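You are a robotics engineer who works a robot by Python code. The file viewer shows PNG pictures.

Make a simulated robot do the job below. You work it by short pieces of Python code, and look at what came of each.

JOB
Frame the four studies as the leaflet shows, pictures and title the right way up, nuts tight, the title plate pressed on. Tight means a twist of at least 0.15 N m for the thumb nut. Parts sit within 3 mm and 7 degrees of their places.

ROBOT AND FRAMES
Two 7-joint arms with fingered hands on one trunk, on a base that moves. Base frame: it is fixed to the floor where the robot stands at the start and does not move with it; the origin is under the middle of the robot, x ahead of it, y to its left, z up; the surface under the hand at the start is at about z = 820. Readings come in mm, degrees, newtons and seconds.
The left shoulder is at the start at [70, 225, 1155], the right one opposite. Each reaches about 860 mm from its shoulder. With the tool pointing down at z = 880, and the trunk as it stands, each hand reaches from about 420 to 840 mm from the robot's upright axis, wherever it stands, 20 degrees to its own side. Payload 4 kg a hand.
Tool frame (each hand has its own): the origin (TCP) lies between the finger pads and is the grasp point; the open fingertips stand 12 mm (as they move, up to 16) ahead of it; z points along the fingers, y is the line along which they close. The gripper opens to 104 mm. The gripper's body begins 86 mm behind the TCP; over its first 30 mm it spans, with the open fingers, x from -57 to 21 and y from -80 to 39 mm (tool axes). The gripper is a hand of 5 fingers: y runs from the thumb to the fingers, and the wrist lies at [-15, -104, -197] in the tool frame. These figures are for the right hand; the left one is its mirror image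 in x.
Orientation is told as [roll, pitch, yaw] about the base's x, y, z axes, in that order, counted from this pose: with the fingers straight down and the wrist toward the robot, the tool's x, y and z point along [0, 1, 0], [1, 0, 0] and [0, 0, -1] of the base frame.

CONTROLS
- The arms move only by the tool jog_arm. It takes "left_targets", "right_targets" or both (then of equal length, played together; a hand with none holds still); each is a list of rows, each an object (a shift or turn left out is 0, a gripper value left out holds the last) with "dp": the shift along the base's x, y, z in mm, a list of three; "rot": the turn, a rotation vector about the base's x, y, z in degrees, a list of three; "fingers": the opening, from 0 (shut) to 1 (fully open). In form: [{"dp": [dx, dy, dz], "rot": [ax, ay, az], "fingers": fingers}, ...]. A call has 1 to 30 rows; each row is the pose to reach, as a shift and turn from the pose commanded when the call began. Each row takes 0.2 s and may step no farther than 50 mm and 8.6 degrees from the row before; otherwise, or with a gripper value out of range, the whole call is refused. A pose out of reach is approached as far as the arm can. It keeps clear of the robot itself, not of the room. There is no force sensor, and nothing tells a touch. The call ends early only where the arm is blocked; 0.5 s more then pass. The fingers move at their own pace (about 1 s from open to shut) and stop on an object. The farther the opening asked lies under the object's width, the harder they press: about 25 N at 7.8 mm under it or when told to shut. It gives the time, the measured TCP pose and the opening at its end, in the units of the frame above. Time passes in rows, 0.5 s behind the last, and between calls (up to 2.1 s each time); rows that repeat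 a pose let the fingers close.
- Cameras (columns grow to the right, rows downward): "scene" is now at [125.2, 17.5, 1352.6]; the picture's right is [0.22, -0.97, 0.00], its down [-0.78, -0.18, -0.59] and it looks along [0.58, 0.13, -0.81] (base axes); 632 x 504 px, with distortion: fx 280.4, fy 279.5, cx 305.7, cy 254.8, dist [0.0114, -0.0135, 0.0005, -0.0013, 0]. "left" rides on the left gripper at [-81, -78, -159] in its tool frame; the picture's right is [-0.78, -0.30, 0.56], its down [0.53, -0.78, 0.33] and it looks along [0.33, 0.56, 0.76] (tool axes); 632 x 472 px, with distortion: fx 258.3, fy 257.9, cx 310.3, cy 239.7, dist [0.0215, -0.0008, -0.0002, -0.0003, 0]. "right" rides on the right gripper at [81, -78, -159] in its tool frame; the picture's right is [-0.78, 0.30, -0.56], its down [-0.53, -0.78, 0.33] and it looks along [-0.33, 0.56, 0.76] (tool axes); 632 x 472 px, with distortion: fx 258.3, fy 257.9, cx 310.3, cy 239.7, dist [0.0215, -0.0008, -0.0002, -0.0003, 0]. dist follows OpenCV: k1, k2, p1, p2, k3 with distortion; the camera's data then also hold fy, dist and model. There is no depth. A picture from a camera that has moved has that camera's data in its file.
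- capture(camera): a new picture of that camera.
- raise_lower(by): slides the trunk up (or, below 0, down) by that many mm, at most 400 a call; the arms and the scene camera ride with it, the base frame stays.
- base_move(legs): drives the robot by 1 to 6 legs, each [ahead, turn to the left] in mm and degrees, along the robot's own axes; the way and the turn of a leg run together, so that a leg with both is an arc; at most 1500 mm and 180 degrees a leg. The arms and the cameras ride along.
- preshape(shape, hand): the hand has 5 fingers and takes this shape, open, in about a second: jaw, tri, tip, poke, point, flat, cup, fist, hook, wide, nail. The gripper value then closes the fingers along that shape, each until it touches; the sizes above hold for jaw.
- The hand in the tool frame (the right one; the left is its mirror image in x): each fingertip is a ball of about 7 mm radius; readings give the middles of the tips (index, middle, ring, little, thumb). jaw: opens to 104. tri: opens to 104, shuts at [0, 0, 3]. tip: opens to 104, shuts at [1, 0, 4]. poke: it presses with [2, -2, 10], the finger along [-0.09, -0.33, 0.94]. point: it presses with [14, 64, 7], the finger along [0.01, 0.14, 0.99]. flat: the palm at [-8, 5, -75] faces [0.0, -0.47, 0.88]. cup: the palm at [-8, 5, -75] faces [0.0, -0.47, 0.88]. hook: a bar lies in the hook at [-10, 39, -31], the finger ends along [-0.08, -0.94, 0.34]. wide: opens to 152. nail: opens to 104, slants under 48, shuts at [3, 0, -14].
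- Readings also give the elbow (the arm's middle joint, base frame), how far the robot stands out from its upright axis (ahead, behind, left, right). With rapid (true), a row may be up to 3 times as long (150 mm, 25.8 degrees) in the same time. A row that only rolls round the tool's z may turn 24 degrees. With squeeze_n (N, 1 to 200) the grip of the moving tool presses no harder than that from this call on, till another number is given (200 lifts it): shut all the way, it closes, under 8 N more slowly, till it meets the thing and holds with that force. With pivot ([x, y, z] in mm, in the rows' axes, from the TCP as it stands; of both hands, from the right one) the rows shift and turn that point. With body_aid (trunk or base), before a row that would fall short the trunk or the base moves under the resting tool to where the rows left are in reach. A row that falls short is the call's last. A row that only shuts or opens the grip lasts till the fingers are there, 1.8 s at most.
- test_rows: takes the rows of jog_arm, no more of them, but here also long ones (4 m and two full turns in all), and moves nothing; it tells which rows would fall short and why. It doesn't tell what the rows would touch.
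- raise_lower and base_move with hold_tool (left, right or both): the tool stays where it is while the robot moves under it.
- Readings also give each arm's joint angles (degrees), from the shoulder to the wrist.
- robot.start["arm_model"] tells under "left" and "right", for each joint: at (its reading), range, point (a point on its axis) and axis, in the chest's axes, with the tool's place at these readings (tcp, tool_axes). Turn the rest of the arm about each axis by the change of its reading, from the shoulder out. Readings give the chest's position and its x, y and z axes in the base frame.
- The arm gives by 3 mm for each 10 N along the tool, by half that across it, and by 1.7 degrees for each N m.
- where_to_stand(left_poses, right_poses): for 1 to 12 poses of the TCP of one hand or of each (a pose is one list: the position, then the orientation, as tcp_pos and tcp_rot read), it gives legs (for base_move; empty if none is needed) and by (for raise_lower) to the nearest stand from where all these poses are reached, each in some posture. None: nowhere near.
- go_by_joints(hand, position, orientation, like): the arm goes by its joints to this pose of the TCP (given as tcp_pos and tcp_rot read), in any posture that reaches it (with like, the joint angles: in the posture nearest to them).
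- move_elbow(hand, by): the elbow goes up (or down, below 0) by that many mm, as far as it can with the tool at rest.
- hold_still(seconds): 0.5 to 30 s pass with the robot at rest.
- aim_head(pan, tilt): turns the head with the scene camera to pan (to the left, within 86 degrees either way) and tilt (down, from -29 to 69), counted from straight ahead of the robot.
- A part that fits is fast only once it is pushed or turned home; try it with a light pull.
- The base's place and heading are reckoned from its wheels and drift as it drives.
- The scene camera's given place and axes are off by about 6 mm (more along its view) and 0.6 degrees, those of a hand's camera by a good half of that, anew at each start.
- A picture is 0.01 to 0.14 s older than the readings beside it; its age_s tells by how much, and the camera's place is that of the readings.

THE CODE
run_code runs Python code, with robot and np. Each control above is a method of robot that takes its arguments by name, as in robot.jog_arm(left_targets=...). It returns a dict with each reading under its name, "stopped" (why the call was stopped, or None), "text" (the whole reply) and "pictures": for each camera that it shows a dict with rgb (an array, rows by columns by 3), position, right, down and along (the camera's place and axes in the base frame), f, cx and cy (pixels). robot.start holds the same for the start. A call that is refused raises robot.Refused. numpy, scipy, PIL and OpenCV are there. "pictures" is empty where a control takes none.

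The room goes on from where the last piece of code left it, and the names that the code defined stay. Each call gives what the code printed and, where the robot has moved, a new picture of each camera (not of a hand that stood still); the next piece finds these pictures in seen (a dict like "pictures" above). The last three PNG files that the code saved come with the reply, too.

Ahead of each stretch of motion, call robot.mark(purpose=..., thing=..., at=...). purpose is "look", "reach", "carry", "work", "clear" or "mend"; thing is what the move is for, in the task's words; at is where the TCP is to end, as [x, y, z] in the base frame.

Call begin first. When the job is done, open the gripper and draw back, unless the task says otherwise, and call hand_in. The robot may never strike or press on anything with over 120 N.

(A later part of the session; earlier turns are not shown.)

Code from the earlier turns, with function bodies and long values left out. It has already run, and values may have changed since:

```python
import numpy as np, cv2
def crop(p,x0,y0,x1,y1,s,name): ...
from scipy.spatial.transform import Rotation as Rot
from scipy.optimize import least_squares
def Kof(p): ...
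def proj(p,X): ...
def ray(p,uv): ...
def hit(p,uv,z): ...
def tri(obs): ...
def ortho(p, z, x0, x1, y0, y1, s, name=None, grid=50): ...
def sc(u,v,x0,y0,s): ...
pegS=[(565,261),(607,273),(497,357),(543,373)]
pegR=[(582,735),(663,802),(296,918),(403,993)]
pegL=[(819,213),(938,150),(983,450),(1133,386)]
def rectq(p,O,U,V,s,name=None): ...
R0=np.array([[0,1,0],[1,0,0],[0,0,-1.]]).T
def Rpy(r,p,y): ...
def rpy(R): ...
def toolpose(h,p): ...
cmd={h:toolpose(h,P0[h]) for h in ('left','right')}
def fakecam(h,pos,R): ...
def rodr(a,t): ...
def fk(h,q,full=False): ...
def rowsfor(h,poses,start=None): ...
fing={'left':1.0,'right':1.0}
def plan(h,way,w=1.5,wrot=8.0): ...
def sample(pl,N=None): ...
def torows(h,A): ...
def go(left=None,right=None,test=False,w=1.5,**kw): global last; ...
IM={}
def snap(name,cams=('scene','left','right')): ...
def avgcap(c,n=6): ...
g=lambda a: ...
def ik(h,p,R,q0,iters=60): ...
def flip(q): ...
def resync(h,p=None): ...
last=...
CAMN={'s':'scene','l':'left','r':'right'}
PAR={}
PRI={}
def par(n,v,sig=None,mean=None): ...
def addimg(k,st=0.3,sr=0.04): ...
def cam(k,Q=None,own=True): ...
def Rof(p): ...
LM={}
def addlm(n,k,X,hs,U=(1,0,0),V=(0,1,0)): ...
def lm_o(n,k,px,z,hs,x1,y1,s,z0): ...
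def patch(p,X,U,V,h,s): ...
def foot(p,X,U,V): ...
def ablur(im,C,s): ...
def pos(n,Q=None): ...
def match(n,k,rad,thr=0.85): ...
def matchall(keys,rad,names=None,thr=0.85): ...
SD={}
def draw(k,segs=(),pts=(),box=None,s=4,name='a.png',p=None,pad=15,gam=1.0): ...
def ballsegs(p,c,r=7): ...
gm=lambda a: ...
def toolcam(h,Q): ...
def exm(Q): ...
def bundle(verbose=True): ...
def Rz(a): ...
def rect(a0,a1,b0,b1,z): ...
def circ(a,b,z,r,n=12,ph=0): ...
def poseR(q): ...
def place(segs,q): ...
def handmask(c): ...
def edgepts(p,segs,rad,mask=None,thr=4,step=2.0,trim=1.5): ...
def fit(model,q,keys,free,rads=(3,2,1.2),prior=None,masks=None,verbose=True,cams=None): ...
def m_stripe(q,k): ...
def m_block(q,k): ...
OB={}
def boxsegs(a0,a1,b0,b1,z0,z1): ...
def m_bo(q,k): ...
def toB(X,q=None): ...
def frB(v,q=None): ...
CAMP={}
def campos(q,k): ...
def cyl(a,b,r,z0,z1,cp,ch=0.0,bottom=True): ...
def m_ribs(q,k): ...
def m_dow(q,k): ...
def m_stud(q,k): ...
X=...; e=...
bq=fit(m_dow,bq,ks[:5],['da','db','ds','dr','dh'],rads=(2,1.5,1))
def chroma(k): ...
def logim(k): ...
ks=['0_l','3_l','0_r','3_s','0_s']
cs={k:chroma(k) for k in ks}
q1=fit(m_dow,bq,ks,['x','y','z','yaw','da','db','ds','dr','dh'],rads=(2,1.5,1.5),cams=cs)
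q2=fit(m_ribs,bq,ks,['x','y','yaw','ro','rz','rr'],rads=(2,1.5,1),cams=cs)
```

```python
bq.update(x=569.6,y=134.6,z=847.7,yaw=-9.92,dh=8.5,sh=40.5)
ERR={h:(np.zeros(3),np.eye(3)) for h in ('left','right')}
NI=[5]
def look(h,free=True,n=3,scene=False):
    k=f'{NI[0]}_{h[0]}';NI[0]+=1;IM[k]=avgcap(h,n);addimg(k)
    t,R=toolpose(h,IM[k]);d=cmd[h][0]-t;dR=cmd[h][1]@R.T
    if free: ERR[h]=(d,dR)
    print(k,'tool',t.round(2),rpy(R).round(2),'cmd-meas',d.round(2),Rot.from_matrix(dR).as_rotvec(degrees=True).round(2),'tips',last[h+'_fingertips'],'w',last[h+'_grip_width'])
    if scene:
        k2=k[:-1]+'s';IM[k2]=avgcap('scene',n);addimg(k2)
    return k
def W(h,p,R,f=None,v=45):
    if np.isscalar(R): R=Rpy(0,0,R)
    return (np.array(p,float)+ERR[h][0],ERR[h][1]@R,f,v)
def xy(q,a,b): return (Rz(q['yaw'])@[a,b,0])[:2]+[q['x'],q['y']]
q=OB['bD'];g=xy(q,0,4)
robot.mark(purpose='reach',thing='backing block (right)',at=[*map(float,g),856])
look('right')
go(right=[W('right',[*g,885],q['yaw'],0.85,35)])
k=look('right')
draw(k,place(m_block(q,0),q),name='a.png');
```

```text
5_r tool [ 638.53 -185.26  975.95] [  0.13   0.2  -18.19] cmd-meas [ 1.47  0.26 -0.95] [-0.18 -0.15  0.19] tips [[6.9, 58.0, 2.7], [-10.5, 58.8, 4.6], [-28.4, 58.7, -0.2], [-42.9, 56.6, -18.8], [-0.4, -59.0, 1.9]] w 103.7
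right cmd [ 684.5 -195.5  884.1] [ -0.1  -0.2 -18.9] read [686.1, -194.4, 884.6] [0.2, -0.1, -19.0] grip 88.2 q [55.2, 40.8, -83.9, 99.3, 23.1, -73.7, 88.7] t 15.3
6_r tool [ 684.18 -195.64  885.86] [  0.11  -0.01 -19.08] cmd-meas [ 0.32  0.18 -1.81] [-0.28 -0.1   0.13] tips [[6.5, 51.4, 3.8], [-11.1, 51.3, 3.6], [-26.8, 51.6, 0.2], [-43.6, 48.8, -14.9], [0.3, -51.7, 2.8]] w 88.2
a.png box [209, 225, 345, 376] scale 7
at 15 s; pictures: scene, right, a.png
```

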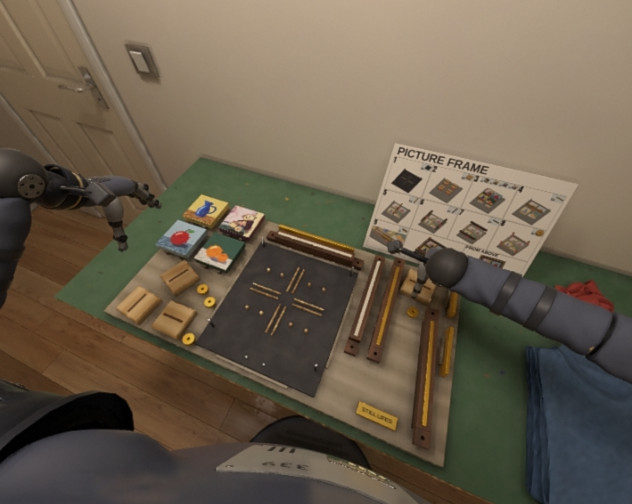

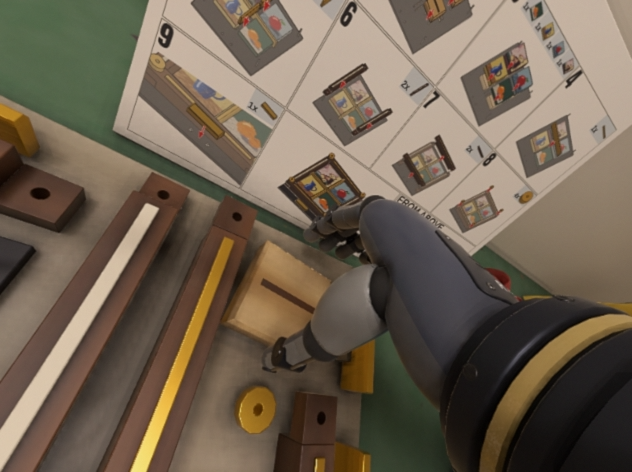

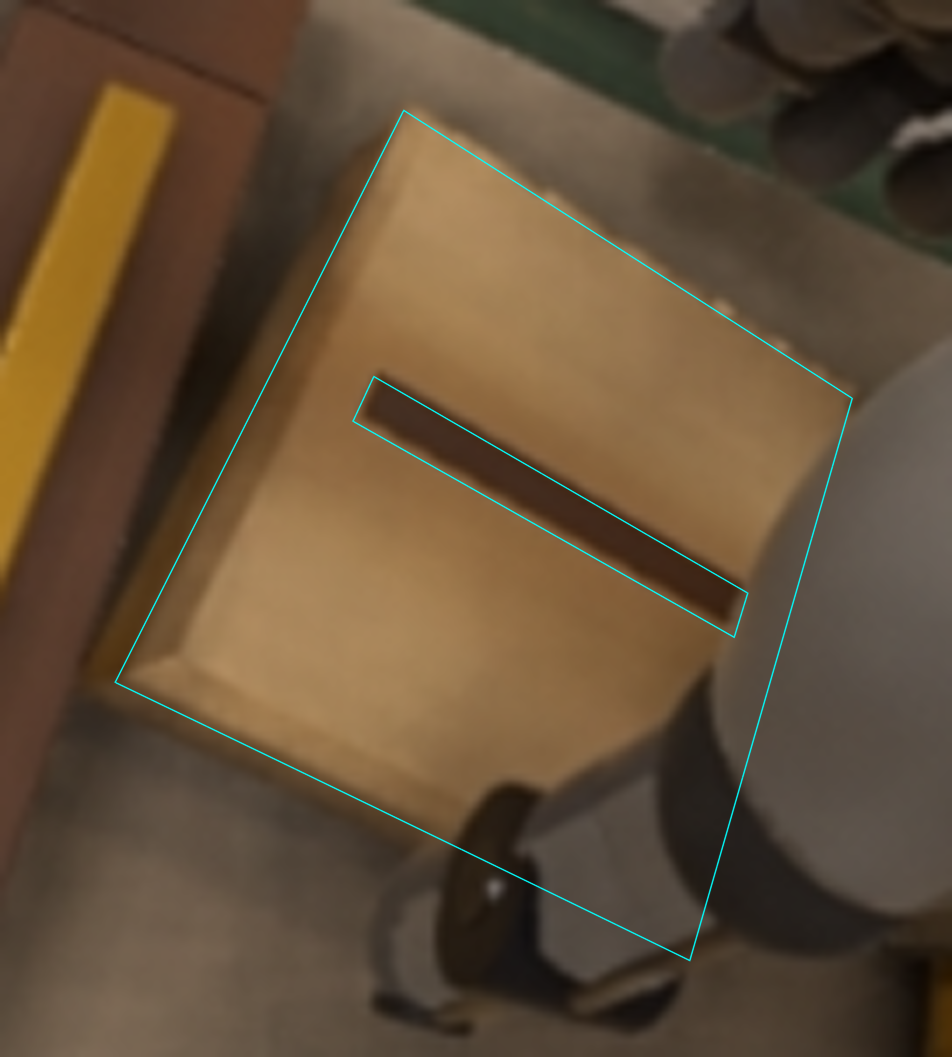

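```python
addimg('6_r',1.5,0.15)
matchall(['6_r'],3,thr=0.9);print([a for a in LM if '6_r' in LM[a]['obs']])
bundle(['6_r','4_r','1_r','3_r','0_r']);print(np.round([SD[f'6_r{b}{i}'] for b in 'tr' for i in range(3)],2))
```

```text
['n4', 'h2', 'h3', 'h4', 'w3', 'w4', 'c3', 'lf1', 'lf3', 'lf4', 'lf5', 'lf6', 'lf9']
0_r 26 med 0.14 bad [] own [-0.24 -0.09  0.15  0.    0.01 -0.04]
1_r 13 med 0.05 bad [] own [-0.23  0.35  0.3   0.03 -0.01  0.04]
3_r 12 med 0.05 bad [] own [ 0.24 -0.33 -0.21 -0.03  0.   -0.04]
4_r 16 med 0.09 bad [] own [ 0.18  0.04 -0.21  0.    0.01  0.02]
6_r 13 med 0.04 bad [] own [-0.74  0.91  0.44  0.01 -0.   -0.  ]
s [ 4.92 -0.33  1.99 -0.48  0.13  0.29] [0.84 1.14 1.   0.09 0.06 0.05]
l [ 0.96  1.41  1.26 -0.    0.36 -0.13] [0.65 0.64 0.93 0.1  0.11 0.06]
r [ 3.19 -0.6  -3.9   0.08  0.3   0.03] [0.55 0.62 0.88 0.08 0.07 0.06]
[0.44 0.42 0.42 0.07 0.1  0.06]
at 15 s; pictures: none, as the robot has not moved
```

```python
for k in IM:
    if k[-1]!='s':
        for i in range(3): PRI[f'{k}t{i}']=(0,0.7);PRI[f'{k}r{i}']=(0,0.07)
def addimg(k,st=0.9,sr=0.08):
    for i in range(3): par(f'{k}t{i}',0,st);par(f'{k}r{i}',0,sr)
def grip(h,f,**kw):
    global last
    r=robot.jog_arm(**{h+'_targets':[{'fingers':float(f)}]},**kw);last=r;fing[h]=f
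    print(h,'grip',r[h+'_grip_width'],r[h+'_fingertips'],r[h+'_tcp_pos'],r['stopped'],'t',r['t']);return r
g=xy(q,0,4)+[0.7,-0.9]
go(right=[W('right',[*g,854.6],q['yaw'],None,15)])
grip('right',0)
k=look('right',free=False)
draw(k,place(m_block(q,0),q),name='a.png');
```

```text
right cmd [ 684.1 -196.4  852.8] [ -0.2  -0.2 -19. ] read [684.1, -196.4, 851.7] [-0.3, -0.3, -19.0] grip 87.8 q [52.2, 39.0, -84.6, 95.1, 19.7, -70.7, 89.8] t 16.6
right grip 69.0 [[5.6, 42.5, 4.0], [-10.4, 41.9, 3.3], [-26.9, 42.0, 0.6], [-41.4, 40.8, -12.2], [1.4, -43.4, 3.2]] [684.2, -196.4, 851.5] None t 17.7
7_r tool [ 684.53 -196.16  853.18] [ -0.27  -0.36 -18.97] cmd-meas [-0.47 -0.28 -0.39] [ 0.09  0.15 -0.03] tips [[5.6, 42.5, 4.0], [-10.4, 41.9, 3.3], [-26.9, 42.0, 0.6], [-41.4, 40.8, -12.2], [1.4, -43.4, 3.2]] w 69.0
a.png box [225, 211, 367, 378] scale 6
at 18 s; pictures: scene, right, a.png
```

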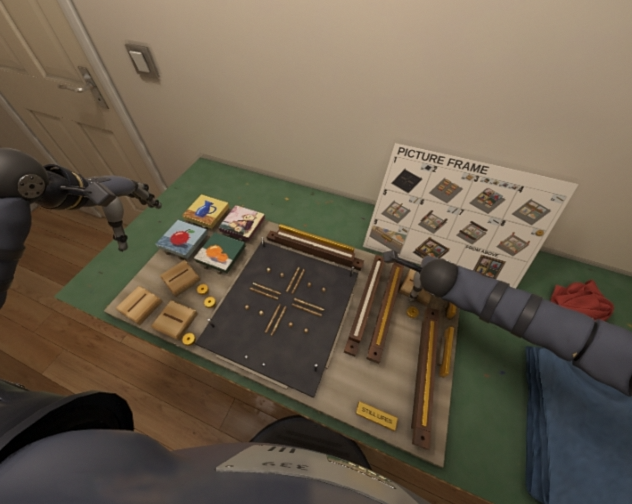

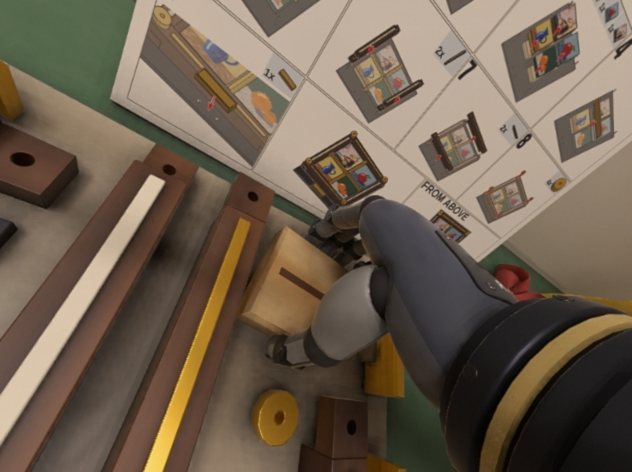

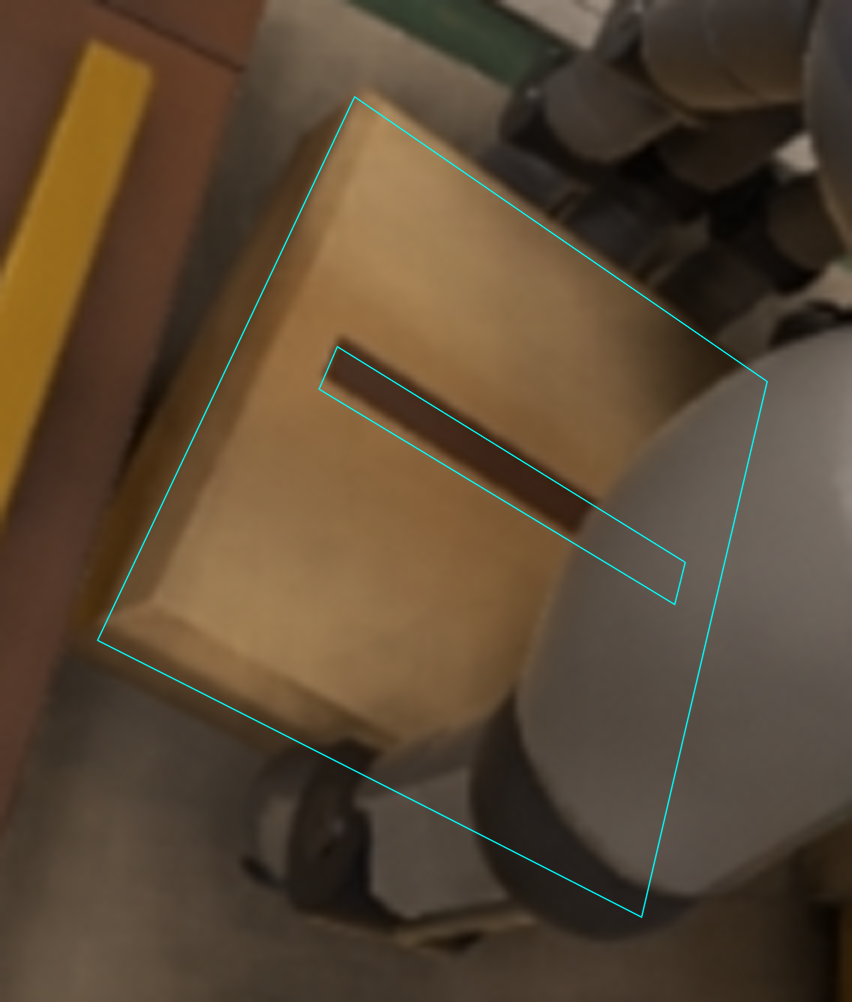

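```python
LM['bD']['gone']=True
def held(k,h,model,q,free=('x','y','z','yaw','rx','ry'),prior=None,rads=(3,2,1.2),mask='hand',verbose=True):
    """fit in the tool frame turned so that it looks like base axes at zero orientation"""
    p=toolcam(h,PAR);p['rgb']=IM[k]['rgb'];p['position']=R0@p['position'];p['_R']=R0@p['_R']
    CAMP[k+'T']=p['position']
    q=dict(q);q.setdefault('rx',0.);q.setdefault('ry',0.)
    m=handmask(h[0]) if isinstance(mask,str) else mask
    q=fit(model,q,[k+'T'],list(free),rads=rads,prior=prior,cams={k+'T':p},masks={k+'T':m},verbose=verbose)
    return q,p
def truetool(k):
    h=CAMN[k[-1]];p=cam(k);tc=toolcam(h,PAR);R=p['_R']@tc['_R'].T
    return p['position']-R@tc['position'],R
def toT(k,q):
    t,R=truetool(k);M=R0@R.T;o=M@(np.array([q['x'],q['y'],q['z']])-t);return setpose(q,o,M@poseR(q))
def setpose(q,o,R):
    e=Rot.from_matrix(R).as_euler('xyz',degrees=True);q=dict(q);q.update(x=o[0],y=o[1],z=o[2],rx=e[0],ry=e[1],yaw=e[2]);return q
def frT(k,qT):
    t,R=truetool(k);M=R@R0.T;return setpose(qT,t+M@[qT['x'],qT['y'],qT['z']],M@poseR(qT))
def show(q): return {a:round(float(q.get(a,0)),2) for a in ('x','y','z','yaw','rx','ry')}
def m_blk(q,k):
    cp=campos(q,k);w=38
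    s=rect(-3,3,-28,28,0)+rect(-w,w,-w,w,-5.1)
    sb=np.sign(cp[1]);s+=[(np.array([-w,sb*w,-20.]),np.array([w,sb*w,-20.]))]
    return s
qT=toT('7_r',OB['bD']);print(show(qT))
qT,p=held('7_r','right',m_blk,qT,prior={'rx':(qT['rx'],.5),'ry':(qT['ry'],.5)})
def toolfor(qT,o,yaw,level=False):
    """tool pose that puts the held part at o with this yaw, level"""
    M=Rz(yaw)@poseR(qT).T if level else Rz(yaw-qT['yaw'])
    return np.array(o)-M@[qT['x'],qT['y'],qT['z']],M@R0
tg=frB([60,-60,20+15]);t,R=toolfor(qT,tg,bq['yaw']);print(t,rpy(R))
robot.mark(purpose='carry',thing='backing block to the far right dowels',at=[*map(float,t[:2]),861])
ERR['right']=(np.array([0.3,0,-0.8]),np.eye(3))
c=cmd['right'][0]
go(right=[W('right',[c[0],c[1],895],cmd['right'][1],None,22),W('right',[c[0]-12,c[1]+35,930],-18,None,40),W('right',[t[0]+3,t[1]-25,925],R,None,45),W('right',[t[0],t[1],900],R,None,30),W('right',t,R,None,18)])
k=look('right')
qT2,p=held(k,'right',m_blk,qT,prior={'rx':(qT['rx'],.5),'ry':(qT['ry'],.5)})
draw(k,place(m_blk(qT2,k+'T'),qT2),p=p,name='a.png')
draw(k,place(m_dow(bq,k)+m_ribs(bq,k)+m_stud(bq,k)+m_bo(bq,k),bq),box=[0,60,330,472],s=3,name='b.png',gam=0.7);
```

```text
{'x': -1.53, 'y': -4.1, 'z': 6.76, 'yaw': -0.16, 'rx': 0.27, 'ry': 0.36}
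{'x': (-1.75, 0.6), 'y': (-3.45, 0.33), 'z': (9.15, 1.15), 'yaw': (-0.94, 0.15), 'rx': (1.07, 0.25), 'ry': (0.33, 0.42)} {'7_rT': (140, 0.16)}
[620.63546923  68.29375064 873.55320063] [ 0.          0.         -8.98168409]
right cmd [620.9  68.3 872.8] [ 0.  0. -9.] read [619.9, 68.6, 873.3] [-0.2, 0.0, -9.0] grip 67.5 q [54.0, 4.8, -90.6, 86.8, 17.3, -87.7, 95.2] t 20.5
8_r tool [619.98  67.78 873.25] [-0.1   0.07 -9.  ] cmd-meas [ 0.95  0.51 -0.49] [ 0.09 -0.09  0.02] tips [[4.7, 42.4, 4.7], [-10.4, 41.9, 3.3], [-28.1, 42.7, -0.2], [-42.7, 41.0, -12.4], [-1.0, -41.7, 3.0]] w 67.5
{'x': (-0.38, 0.7), 'y': (-4.16, 0.37), 'z': (8.44, 1.33), 'yaw': (-0.29, 0.15), 'rx': (1.41, 0.24), 'ry': (-0.13, 0.46)} {'8_rT': (138, 0.14)}
a.png box [218, 208, 368, 377] scale 6
b.png box [0, 60, 330, 472] scale 3
at 20 s; pictures: scene, right, a.png, b.png
```

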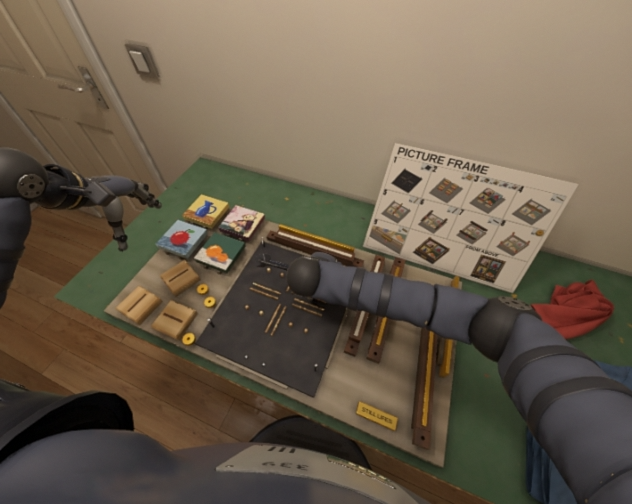

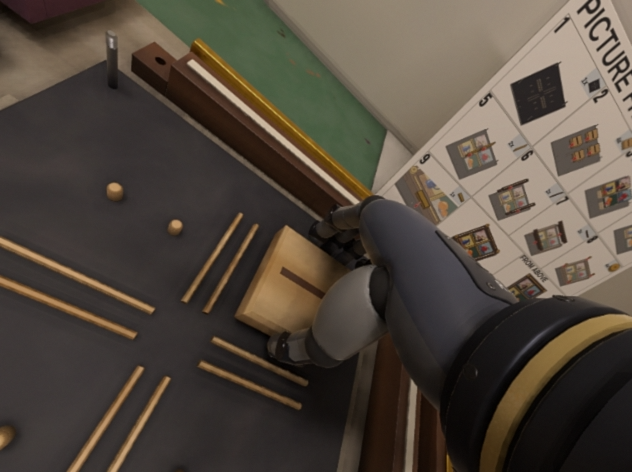

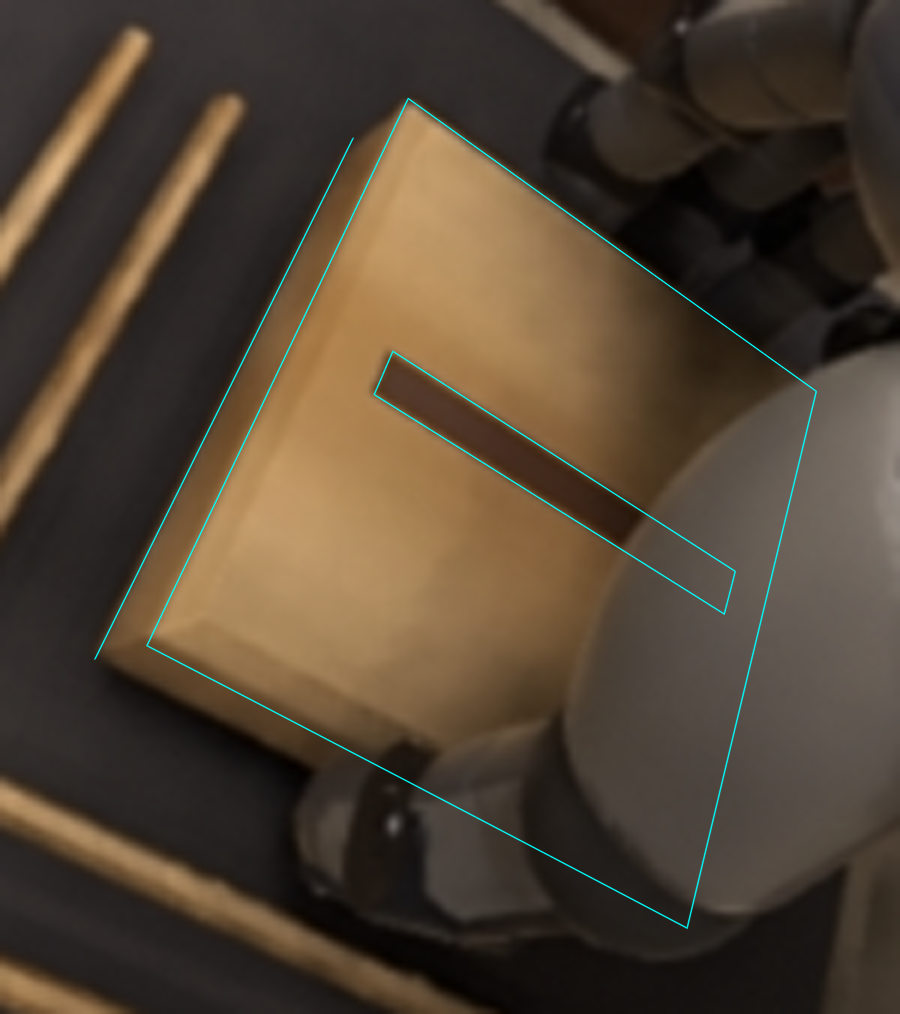

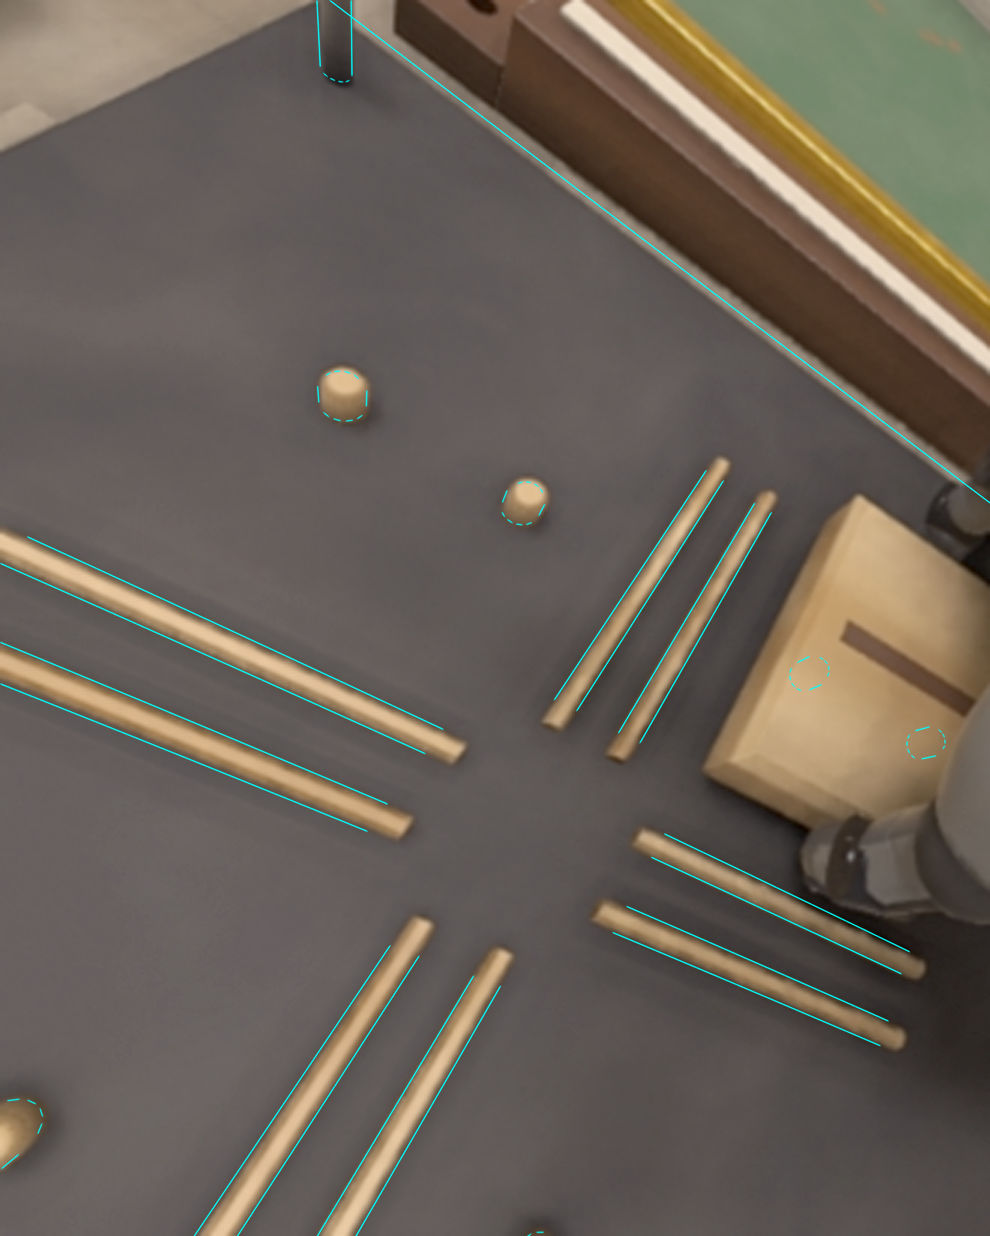

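```python
matchall(['7_r','8_r'],3,thr=0.9);print([a for a in LM if '8_r' in LM[a]['obs']])
bundle(['6_r','7_r','8_r','4_r','0_r']);CAMP.clear()
for n_ in ['bD','cross','h4']: print(n_,pos(n_).round(1))
OB['bD']=fit(m_stripe,dict(OB['bD'],sw=6,sl=56),['1_r','3_r','4_r','6_r'],['x','y','z','yaw'],rads=(2,1.2))
qT=toT('7_r',OB['bD']);print(show(qT))
def m_blk(q,k):
    cp=campos(q,k);w=38
    return rect(-3,3,-28,28,0)*3+rect(-w,w,-w,w,-5.1)+rect(-35,35,-35,35,-0.3)
pr={'rx':(qT['rx'],.3),'ry':(qT['ry'],.3),'z':(qT['z'],.3)}
qa,p=held('7_r','right',m_blk,qT,prior=pr,rads=(2,1.2,1))
qb,p=held('8_r','right',m_blk,qa,prior=pr,rads=(2,1.2,1))
qb2,p=held('8_r','right',m_stripe,qb,free=('x','y','yaw'),rads=(1.2,1))
draw('8_r',place(m_blk(qb,'8_rT'),qb),p=p,name='a.png')
print('world',show(frT('8_r',qb)),'board',toB([frT('8_r',qb)[a] for a in 'xyz']))
ks=['8_r','3_l','0_l','0_r']
b1=fit(m_dow,bq,ks,['x','y','z','yaw','dr','dh'],rads=(1.5,1,1),cams={k:logim(k) for k in ks})
b2=fit(m_ribs,dict(bq,rr=2.2),ks,['x','y','yaw','ro','rz','rr'],rads=(1.5,1,1),cams={k:logim(k) for k in ks})
b3=fit(m_stud,bq,ks+['4_r','3_s'],['x','y','z','yaw','sr','sh'],rads=(1.5,1,1),cams={k:logim(k) for k in ks+['4_r','3_s']})
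b4=fit(m_dow,b1,['8_r'],['x','y'],rads=(1.5,1,1),cams={k:logim(k) for k in ks})
b5=fit(m_ribs,b2,['8_r'],['x','y','yaw'],rads=(1.5,1,1),cams={k:logim(k) for k in ks})
draw('8_r',place(m_dow(b1,'8_r'),b1)+place(m_ribs(b2,'8_r'),b2),box=[90,170,270,350],s=6,name='b.png',gam=0.7);
```

```text
['h1', 'rb2', 'cross', 'lf0', 'lf2', 'lf3', 'lf4', 'lf5']
0_r 26 med 0.11 bad [] own [-0.49 -0.12  0.2   0.02  0.03 -0.04]
8_r 8 med 0.05 bad [] own [-0.22  0.07  1.01 -0.02 -0.03 -0.01]
4_r 16 med 0.07 bad [] own [ 0.67 -0.22 -0.53 -0.01  0.02  0.04]
6_r 13 med 0.04 bad [] own [-0.24  0.51  0.1   0.02 -0.01  0.02]
7_r 9 med 0.04 bad [] own [-0.76  0.38  0.25  0.01  0.02 -0.06]
s [ 4.71 -0.36  1.78 -0.5   0.15  0.26] [0.96 1.2  1.11 0.09 0.07 0.06]
l [ 1.09  1.43  1.   -0.04  0.37 -0.16] [0.68 0.66 1.06 0.1  0.12 0.07]
r [ 2.92 -0.38 -4.07  0.11  0.35  0.01] [0.56 0.63 1.02 0.09 0.08 0.07]
bD [ 682.6 -200.1  859.5]
cross [569.  134.5 851.5]
h4 [ 735.1 -142.   871.2]
{'x': (682.29, 0.16), 'y': (-199.76, 0.1), 'z': (859.23, 0.34), 'yaw': (-19.12, 0.09)} {'1_r': (67, 0.07), '3_r': (67, 0.05), '4_r': (44, 0.06), '6_r': (51, 0.05)}
{'x': 0.07, 'y': -4.22, 'z': 5.82, 'yaw': -0.1, 'rx': 0.27, 'ry': 0.34}
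{'x': (0.05, 0.12), 'y': (-4.38, 0.09), 'z': (5.46, 0.23), 'yaw': (-1.05, 0.11), 'rx': (0.25, 0.21), 'ry': (-0.3, 0.16)} {'7_rT': (264, 0.11)}
{'x': (1.15, 0.12), 'y': (-5.1, 0.09), 'z': (5.41, 0.23), 'yaw': (-0.39, 0.12), 'rx': (0.09, 0.23), 'ry': (-0.3, 0.18)} {'8_rT': (258, 0.14)}
{'x': (1.07, 0.09), 'y': (-5.0, 0.22), 'yaw': (-0.49, 0.36)} {'8_rT': (38, 0.04)}
a.png box [227, 209, 368, 375] scale 6
world {'x': 620.18, 'y': 62.59, 'z': 879.73, 'yaw': -9.4, 'rx': -0.02, 'ry': -0.26} board [ 62.2289434  -62.22471372  32.03463156]
{'x': (569.6, 0.06), 'y': (134.39, 0.05), 'z': (847.89, 0.2), 'yaw': (-9.92, 0.04), 'dr': (4.03, 0.06), 'dh': (10.27, 0.3)} {'8_r': (28, 0.14), '3_l': (28, 0.13), '0_l': (63, 0.13), '0_r': (63, 0.12)}
{'x': (569.29, 0.02), 'y': (134.8, 0.02), 'yaw': (-9.93, 0.01), 'ro': (7.65, 0.01), 'rz': (3.93, 0.06), 'rr': (1.99, 0.01)} {'8_r': (480, 0.21), '3_l': (241, 0.2), '0_l': (352, 0.13), '0_r': (342, 0.14)}
{'x': (569.53, 0.08), 'y': (134.32, 0.05), 'z': (847.15, 0.2), 'yaw': (-9.92, 0.02), 'sr': (2.82, 0.03), 'sh': (40.82, 0.25)} {'8_r': (54, 0.15), '3_l': (32, 0.15), '0_l': (35, 0.18), '0_r': (40, 0.17), '4_r': (24, 0.12), '3_s': (45, 0.19)}
{'x': (569.63, 0.07), 'y': (134.37, 0.07)} {'8_r': (28, 0.12)}
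{'x': (569.21, 0.02), 'y': (134.85, 0.02), 'yaw': (-9.97, 0.01)} {'8_r': (485, 0.2)}
b.png box [90, 170, 270, 350] scale 6
at 20 s; pictures: a.png, b.png
```

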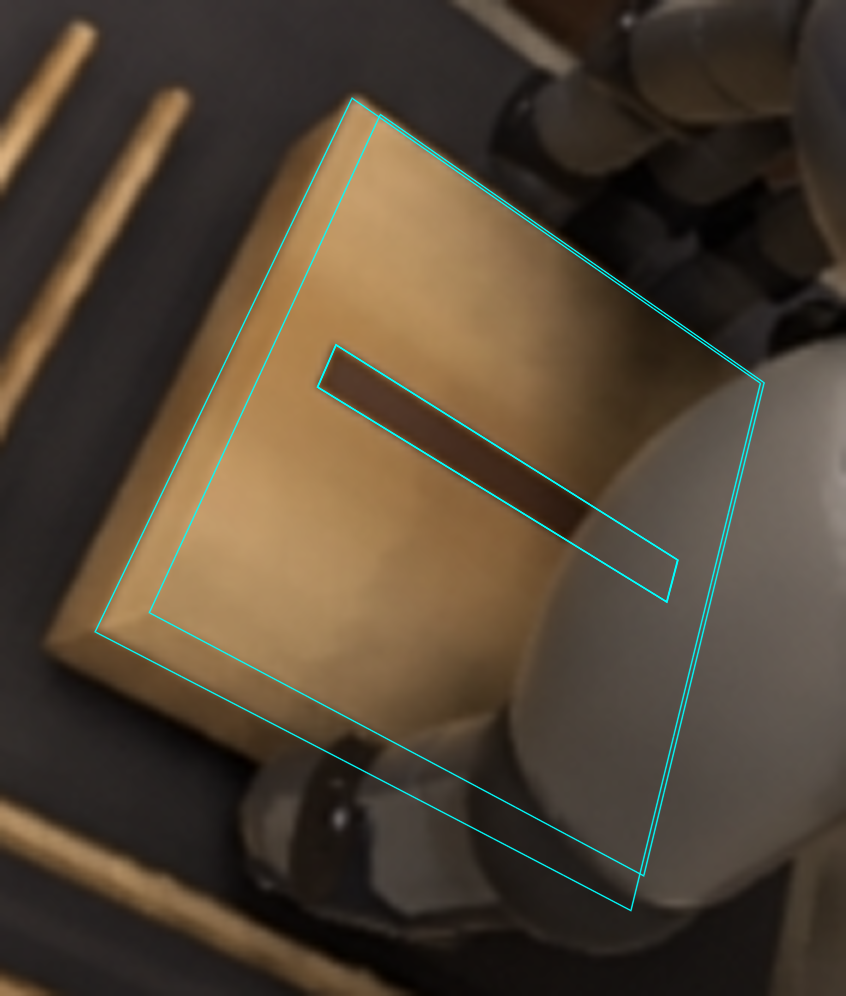

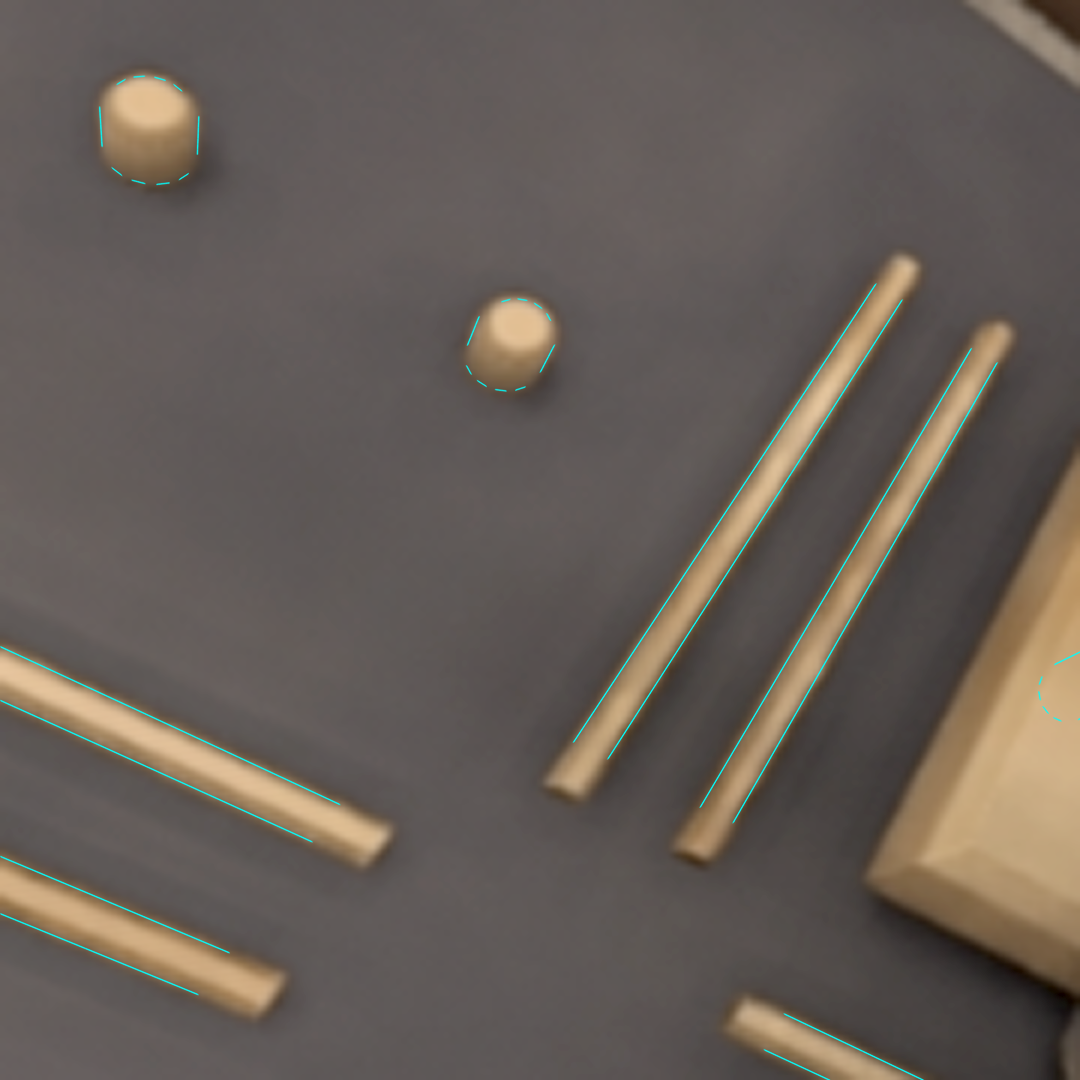

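```python
bq.update(x=569.5,y=134.4,z=847.5,yaw=-9.92,dh=10.3,dr=4.0,sh=40.5,sr=2.85,ro=7.65,rz=4.2,rr=2.0)
def corr(h,k,qT,ab,zrel,yawoff=0,level=False):
    """command pose that brings the held part to board coords ab, height zrel"""
    qw=frT(k,qT);o=np.array([qw[a] for a in 'xyz']);tg=frB([*ab,zrel])
    dR=Rz(bq['yaw']+yawoff)@poseR(qw).T if level else Rz(bq['yaw']+yawoff-qw['yaw'])
    t,R=truetool(k);tn=tg+dR@(t-o)
    return cmd[h][0]+tn-t,dR@cmd[h][1]
p_,R_=corr('right','8_r',qb,(60,-60),20);print(p_,rpy(R_),cmd['right'][0])
go(right=[(p_+[0,0,11.5],R_,None,3),(p_+[0,0,-2.5],R_,None,4)],w=0.8)
k=look('right',free=False)
def localize(k,thr=0.9,rad=3,names=None,verbose=True):
    matchall([k],rad,names,thr=thr);ob=[(a,l['obs'][k]) for a,l in LM.items() if k in l['obs']]
    ns=[f'{k}{b}{i}' for b in 'tr' for i in range(3)]
    if not ob: print('no landmarks');return
    X=np.array([pos(a) for a,_ in ob]);U=np.array([b for _,b in ob])
    def res(x):
        Q=dict(PAR);Q.update(zip(ns,x));e=((proj(cam(k,Q),X)-U)/0.25).ravel()
        return np.r_[np.sign(e)*np.sqrt(4*np.log1p(e**2/4)),x/np.array([PRI[a][1] for a in ns])]
    so=least_squares(res,np.zeros(6));PAR.update(zip(ns,so.x));CAMP.pop(k,None)
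    if verbose: print(k,'loc',so.x.round(2),np.sqrt(np.diag(np.linalg.inv(so.jac.T@so.jac)))[:3].round(2),[a for a,_ in ob],np.median(np.linalg.norm(proj(cam(k),X)-U,axis=1)).round(2))
localize(k)
qc,p=held(k,'right',m_blk,qb,prior={'rx':(qb['rx'],1),'ry':(qb['ry'],1),'z':(qb['z'],2)},rads=(3,1.5,1))
def rep(k,qT):
    qw=frT(k,qT);print('in board frame',toB([qw[a] for a in 'xyz']).round(2),'yaw',round(qw['yaw']-bq['yaw'],2),'tilt',round(qw['rx'],2),round(qw['ry'],2));return qw
rep(k,qc);draw(k,place(m_blk(qc,k+'T'),qc),p=p,name='a.png',pad=40,gam=0.7);
```

```text
[619.0703287   70.67207512 860.51856907] [ 0.          0.         -9.50166253] [620.93546923  68.29375064 872.75320063]
right cmd [619.1  70.7 858. ] [ 0.   0.  -9.5] read [619.4, 71.6, 861.2] [-0.1, -0.1, -9.5] grip 67.5 q [52.7, 3.9, -91.1, 84.8, 15.9, -86.7, 96.0] t 21.8
9_r tool [618.56  70.83 861.6 ] [ 0.02 -0.23 -9.57] cmd-meas [ 0.51 -0.16 -3.58] [0.02 0.23 0.07] tips [[6.1, 42.6, 3.8], [-10.4, 41.9, 3.3], [-27.0, 41.7, -0.3], [-42.7, 41.0, -12.4], [-1.0, -41.7, 3.0]] w 67.5
9_r loc [-0.22 -0.57 -0.1  -0.09 -0.06  0.02] [0.2  0.16 0.25] ['h1', 'rb2', 'cross', 'rb3', 'lf0', 'lf2', 'lf3', 'lf4', 'lf5', 'lf6'] 0.1
{'x': (2.02, 0.18), 'y': (-5.54, 0.11), 'z': (3.62, 0.38), 'yaw': (0.08, 0.15), 'rx': (1.08, 0.34), 'ry': (-1.79, 0.27)} {'9_rT': (259, 0.11)}
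in board frame [ 61.41 -60.48  17.84] yaw 0.46 tilt 1.02 -2.09
a.png box [202, 184, 393, 398] scale 5
at 22 s; pictures: scene, right, a.png
```

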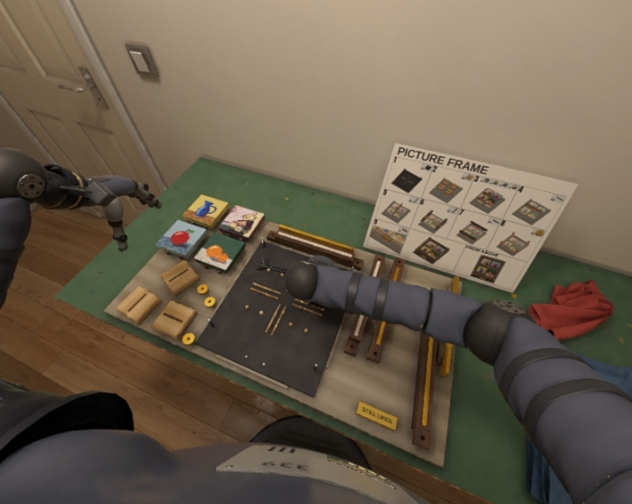

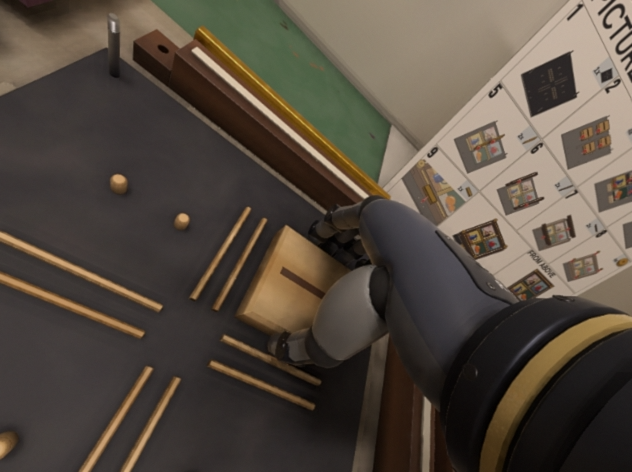

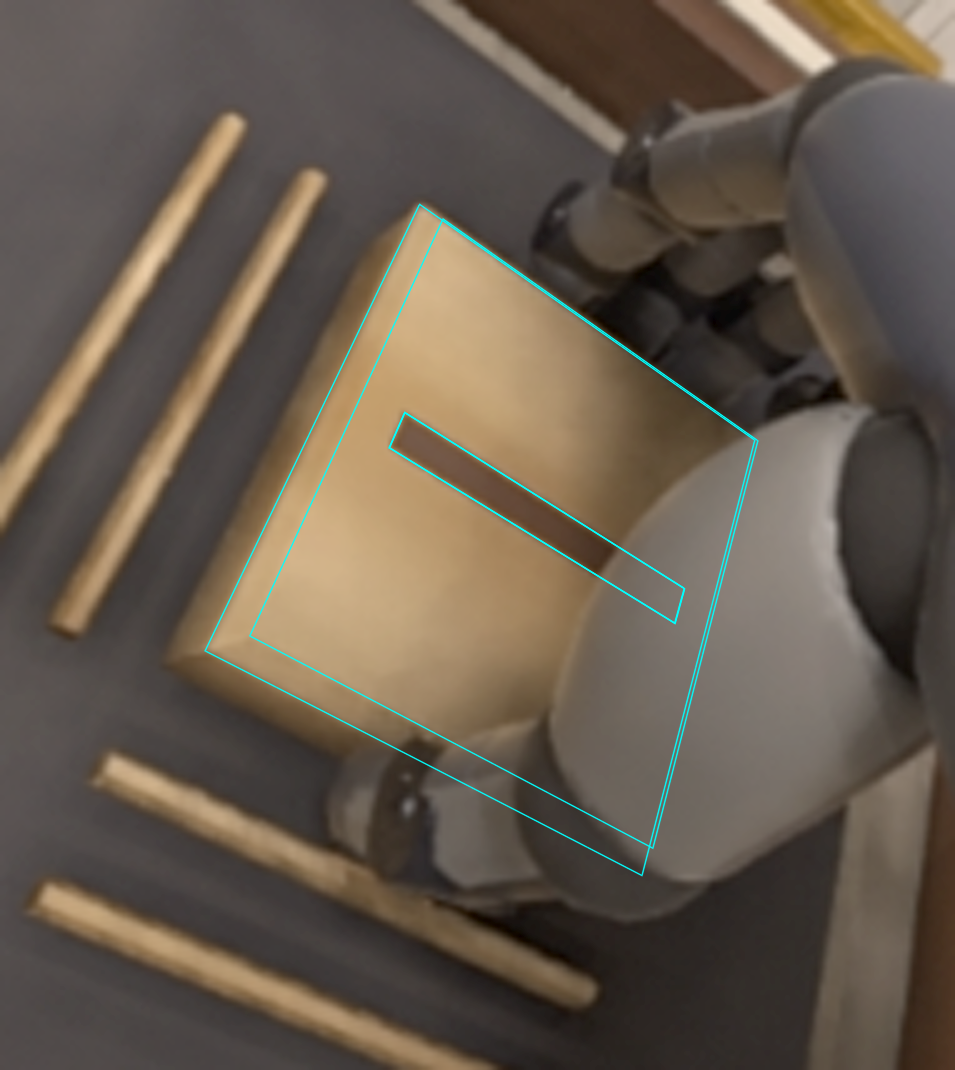

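```python
robot.mark(purpose='work',thing='backing block: press home and try',at=[*map(float,p_)])
go(right=[(p_+[0,0,-6],R_,None,3)],w=0.5)
k1=look('right',free=False);localize(k1)
def heldxy(k,h,model,q,**kw):
    return held(k,h,model,q,prior={'rx':(q['rx'],.3),'ry':(q['ry'],.3),'z':(q['z'],.3)},**kw)
qc,p=heldxy(k1,'right',m_blk,qb);rep(k1,qc)
go(right=[(p_+[0,0,2.5],R_,None,5)],w=0.5)
k2=look('right',free=False);localize(k2)
qc,p=heldxy(k2,'right',m_blk,qb);rep(k2,qc);
```

```text
right cmd [619.1  70.7 854.5] [ 0.   0.  -9.5] read [619.6, 71.8, 860.8] [0.0, -0.2, -9.5] grip 67.2 q [52.6, 3.8, -91.1, 84.5, 15.8, -86.4, 95.9] t 22.4
10_r tool [618.77  71.1  861.15] [ 0.06 -0.31 -9.57] cmd-meas [ 0.3  -0.43 -6.63] [-0.    0.31  0.07] tips [[6.1, 42.6, 3.8], [-10.4, 41.9, 3.3], [-27.0, 41.7, -0.3], [-42.7, 41.0, -12.4], [-1.0, -41.7, 3.0]] w 67.2
10_r loc [-0.44 -0.75  0.1  -0.07 -0.08  0.01] [0.2  0.17 0.26] ['h1', 'rb2', 'cross', 'rb3', 'lf0', 'lf2', 'lf3', 'lf4', 'lf5', 'lf6'] 0.09
{'x': (1.41, 0.12), 'y': (-5.35, 0.09), 'z': (5.16, 0.22), 'yaw': (-0.29, 0.12), 'rx': (0.18, 0.22), 'ry': (-0.72, 0.18)} {'10_rT': (256, 0.12)}
in board frame [ 60.83 -60.17  19.13] yaw 0.07 tilt 0.18 -1.12
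right cmd [619.1  70.7 863. ] [ 0.   0.  -9.5] read [619.4, 71.6, 861.7] [-0.3, 0.0, -9.6] grip 67.4 q [52.7, 4.0, -90.8, 85.0, 16.0, -86.9, 95.7] t 23.2
11_r tool [618.5   70.42 862.16] [-0.08  0.03 -9.55] cmd-meas [0.57 0.25 0.86] [ 0.07 -0.05  0.05] tips [[6.1, 42.6, 3.8], [-10.4, 41.9, 3.3], [-27.0, 41.7, -0.3], [-42.7, 41.0, -12.4], [0.4, -41.8, 2.7]] w 67.4
11_r loc [-0.42 -0.06 -0.2  -0.08 -0.12  0.03] [0.2  0.17 0.27] ['h1', 'rb2', 'cross', 'rb3', 'lf0', 'lf2', 'lf3', 'lf4', 'lf5', 'lf6'] 0.11
{'x': (1.22, 0.12), 'y': (-5.16, 0.09), 'z': (5.07, 0.23), 'yaw': (-0.41, 0.12), 'rx': (0.15, 0.22), 'ry': (-0.73, 0.18)} {'11_rT': (258, 0.14)}
in board frame [ 60.56 -59.98  19.82] yaw -0.01 tilt 0.02 -0.83
at 23 s; pictures: scene
```

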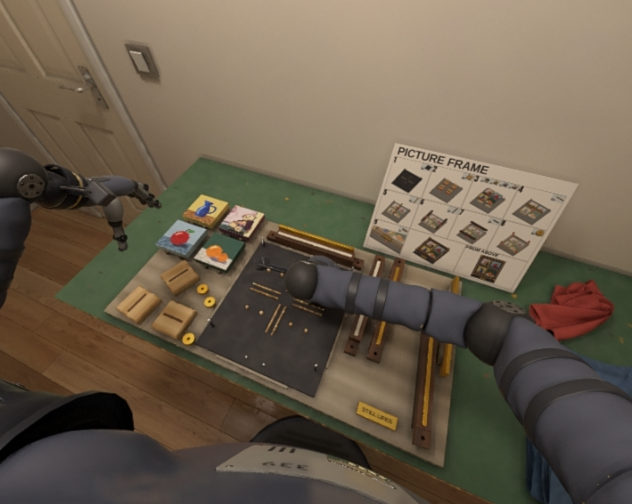

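```python
for n_,ks in (('bC',['0_l','3_l']),('bB',['0_l','3_l']),('bA',['0_l','3_l'])):
    OB[n_]=fit(m_stripe,dict(OB[n_],sw=6,sl=56,z=859.4),ks,['x','y','yaw'],rads=(2,1.2))
q=OB['bA'];yA=q['yaw']-180
def gxy(q,yaw,dx,dy=0):
    """TCP xy so that the part's centre lies at tool x=dx, tool y=dy"""
    return np.array([q['x'],q['y']])-(Rpy(0,0,yaw)@[dx,dy,0])[:2]
g=gxy(q,yA,4)
wl=[W('left',[*g,960],yA+20,0.85,30),W('left',[*g,885],yA,0.81,30)]
c=cmd['right'][0]
wr=[((c[0],c[1],900),None,None,20),((c[0]-10,c[1]-30,960),None,None,40),((520,-200,1020),Rpy(0,0,-10),None,45)]
ok=go(left=wl,right=wr,test=True)
if ok:
    robot.mark(purpose='clear',thing='backing block (far right)',at=[520,-200,1020])
    go(right=[(p_+[0,0,-1.5],R_,None,5)],w=0.3)
    grip('right',0.78)
    robot.mark(purpose='reach',thing='backing block (slanted, left)',at=[*map(float,g),855])
    go(left=wl,right=wr)
    kr=look('right',scene=True);kl=look('left')
    draw(kl,place(m_block(dict(q,w=76,c=5),0),q),name='a.png',pad=40)
```

```text
{'x': (456.85, 0.06), 'y': (387.57, 0.2), 'yaw': (-9.92, 0.17)} {'0_l': (40, 0.07), '3_l': (57, 0.1)}
{'x': (474.72, 0.25), 'y': (495.22, 0.1), 'yaw': (72.93, 0.25)} {'0_l': (35, 0.11), '3_l': (52, 0.07)}
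{'x': (571.16, 0.27), 'y': (432.28, 0.19), 'yaw': (56.04, 0.32)} {'0_l': (30, 0.11), '3_l': (39, 0.08)}
17 rows: every row is in reach
right cmd [619.1  70.7 859. ] [ 0.   0.  -9.5] read [619.4, 71.7, 861.3] [-0.2, -0.1, -9.6] grip 67.5 q [52.5, 3.9, -90.8, 84.8, 15.8, -86.7, 95.7] t 24.0
right grip 81.1 [[6.3, 46.9, 4.1], [-11.7, 48.1, 3.7], [-26.2, 47.4, -0.1], [-42.9, 47.9, -14.0], [0.1, -44.3, 4.1]] [621.0, 69.4, 860.2] None t 25.3
left cmd [567.8 434.5 885. ] [   0.    0. -124.] read [567.9, 436.3, 885.0] [-0.2, 0.0, -124.4] grip 84.1 q [33.8, 50.5, -31.5, 61.1, 86.7, -105.7, -126.8] t 29.4
right cmd [ 520. -200. 1020.] [  0.   0. -10.] read [522.3, -200.8, 1019.4] [-0.1, 0.4, -10.0] grip 80.1 q [58.2, 59.5, -79.3, 143.8, 30.2, -93.4, 90.0] t 29.4
12_r tool [ 521.95 -199.73 1019.46] [ -0.01   0.19 -10.02] cmd-meas [-1.95 -0.27  0.54] [-0.02 -0.19  0.02] tips [[6.3, 46.9, 4.1], [-11.7, 48.1, 3.7], [-26.2, 47.4, -0.1], [-41.8, 47.3, -13.8], [-0.3, -49.1, 4.1]] w 80.1
13_l tool [569.11 436.59 885.06] [  -0.23    0.02 -124.3 ] cmd-meas [-1.27 -2.07 -0.06] [-0.14 -0.18  0.34] tips [[-5.9, 48.8, 3.2], [10.6, 49.5, 4.1], [26.9, 49.8, -0.7], [41.6, 48.7, -15.1], [-0.3, -49.7, 2.7]] w 84.1
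a.png box [241, 193, 426, 397] scale 5
at 29 s; pictures: scene, right, left, a.png
```

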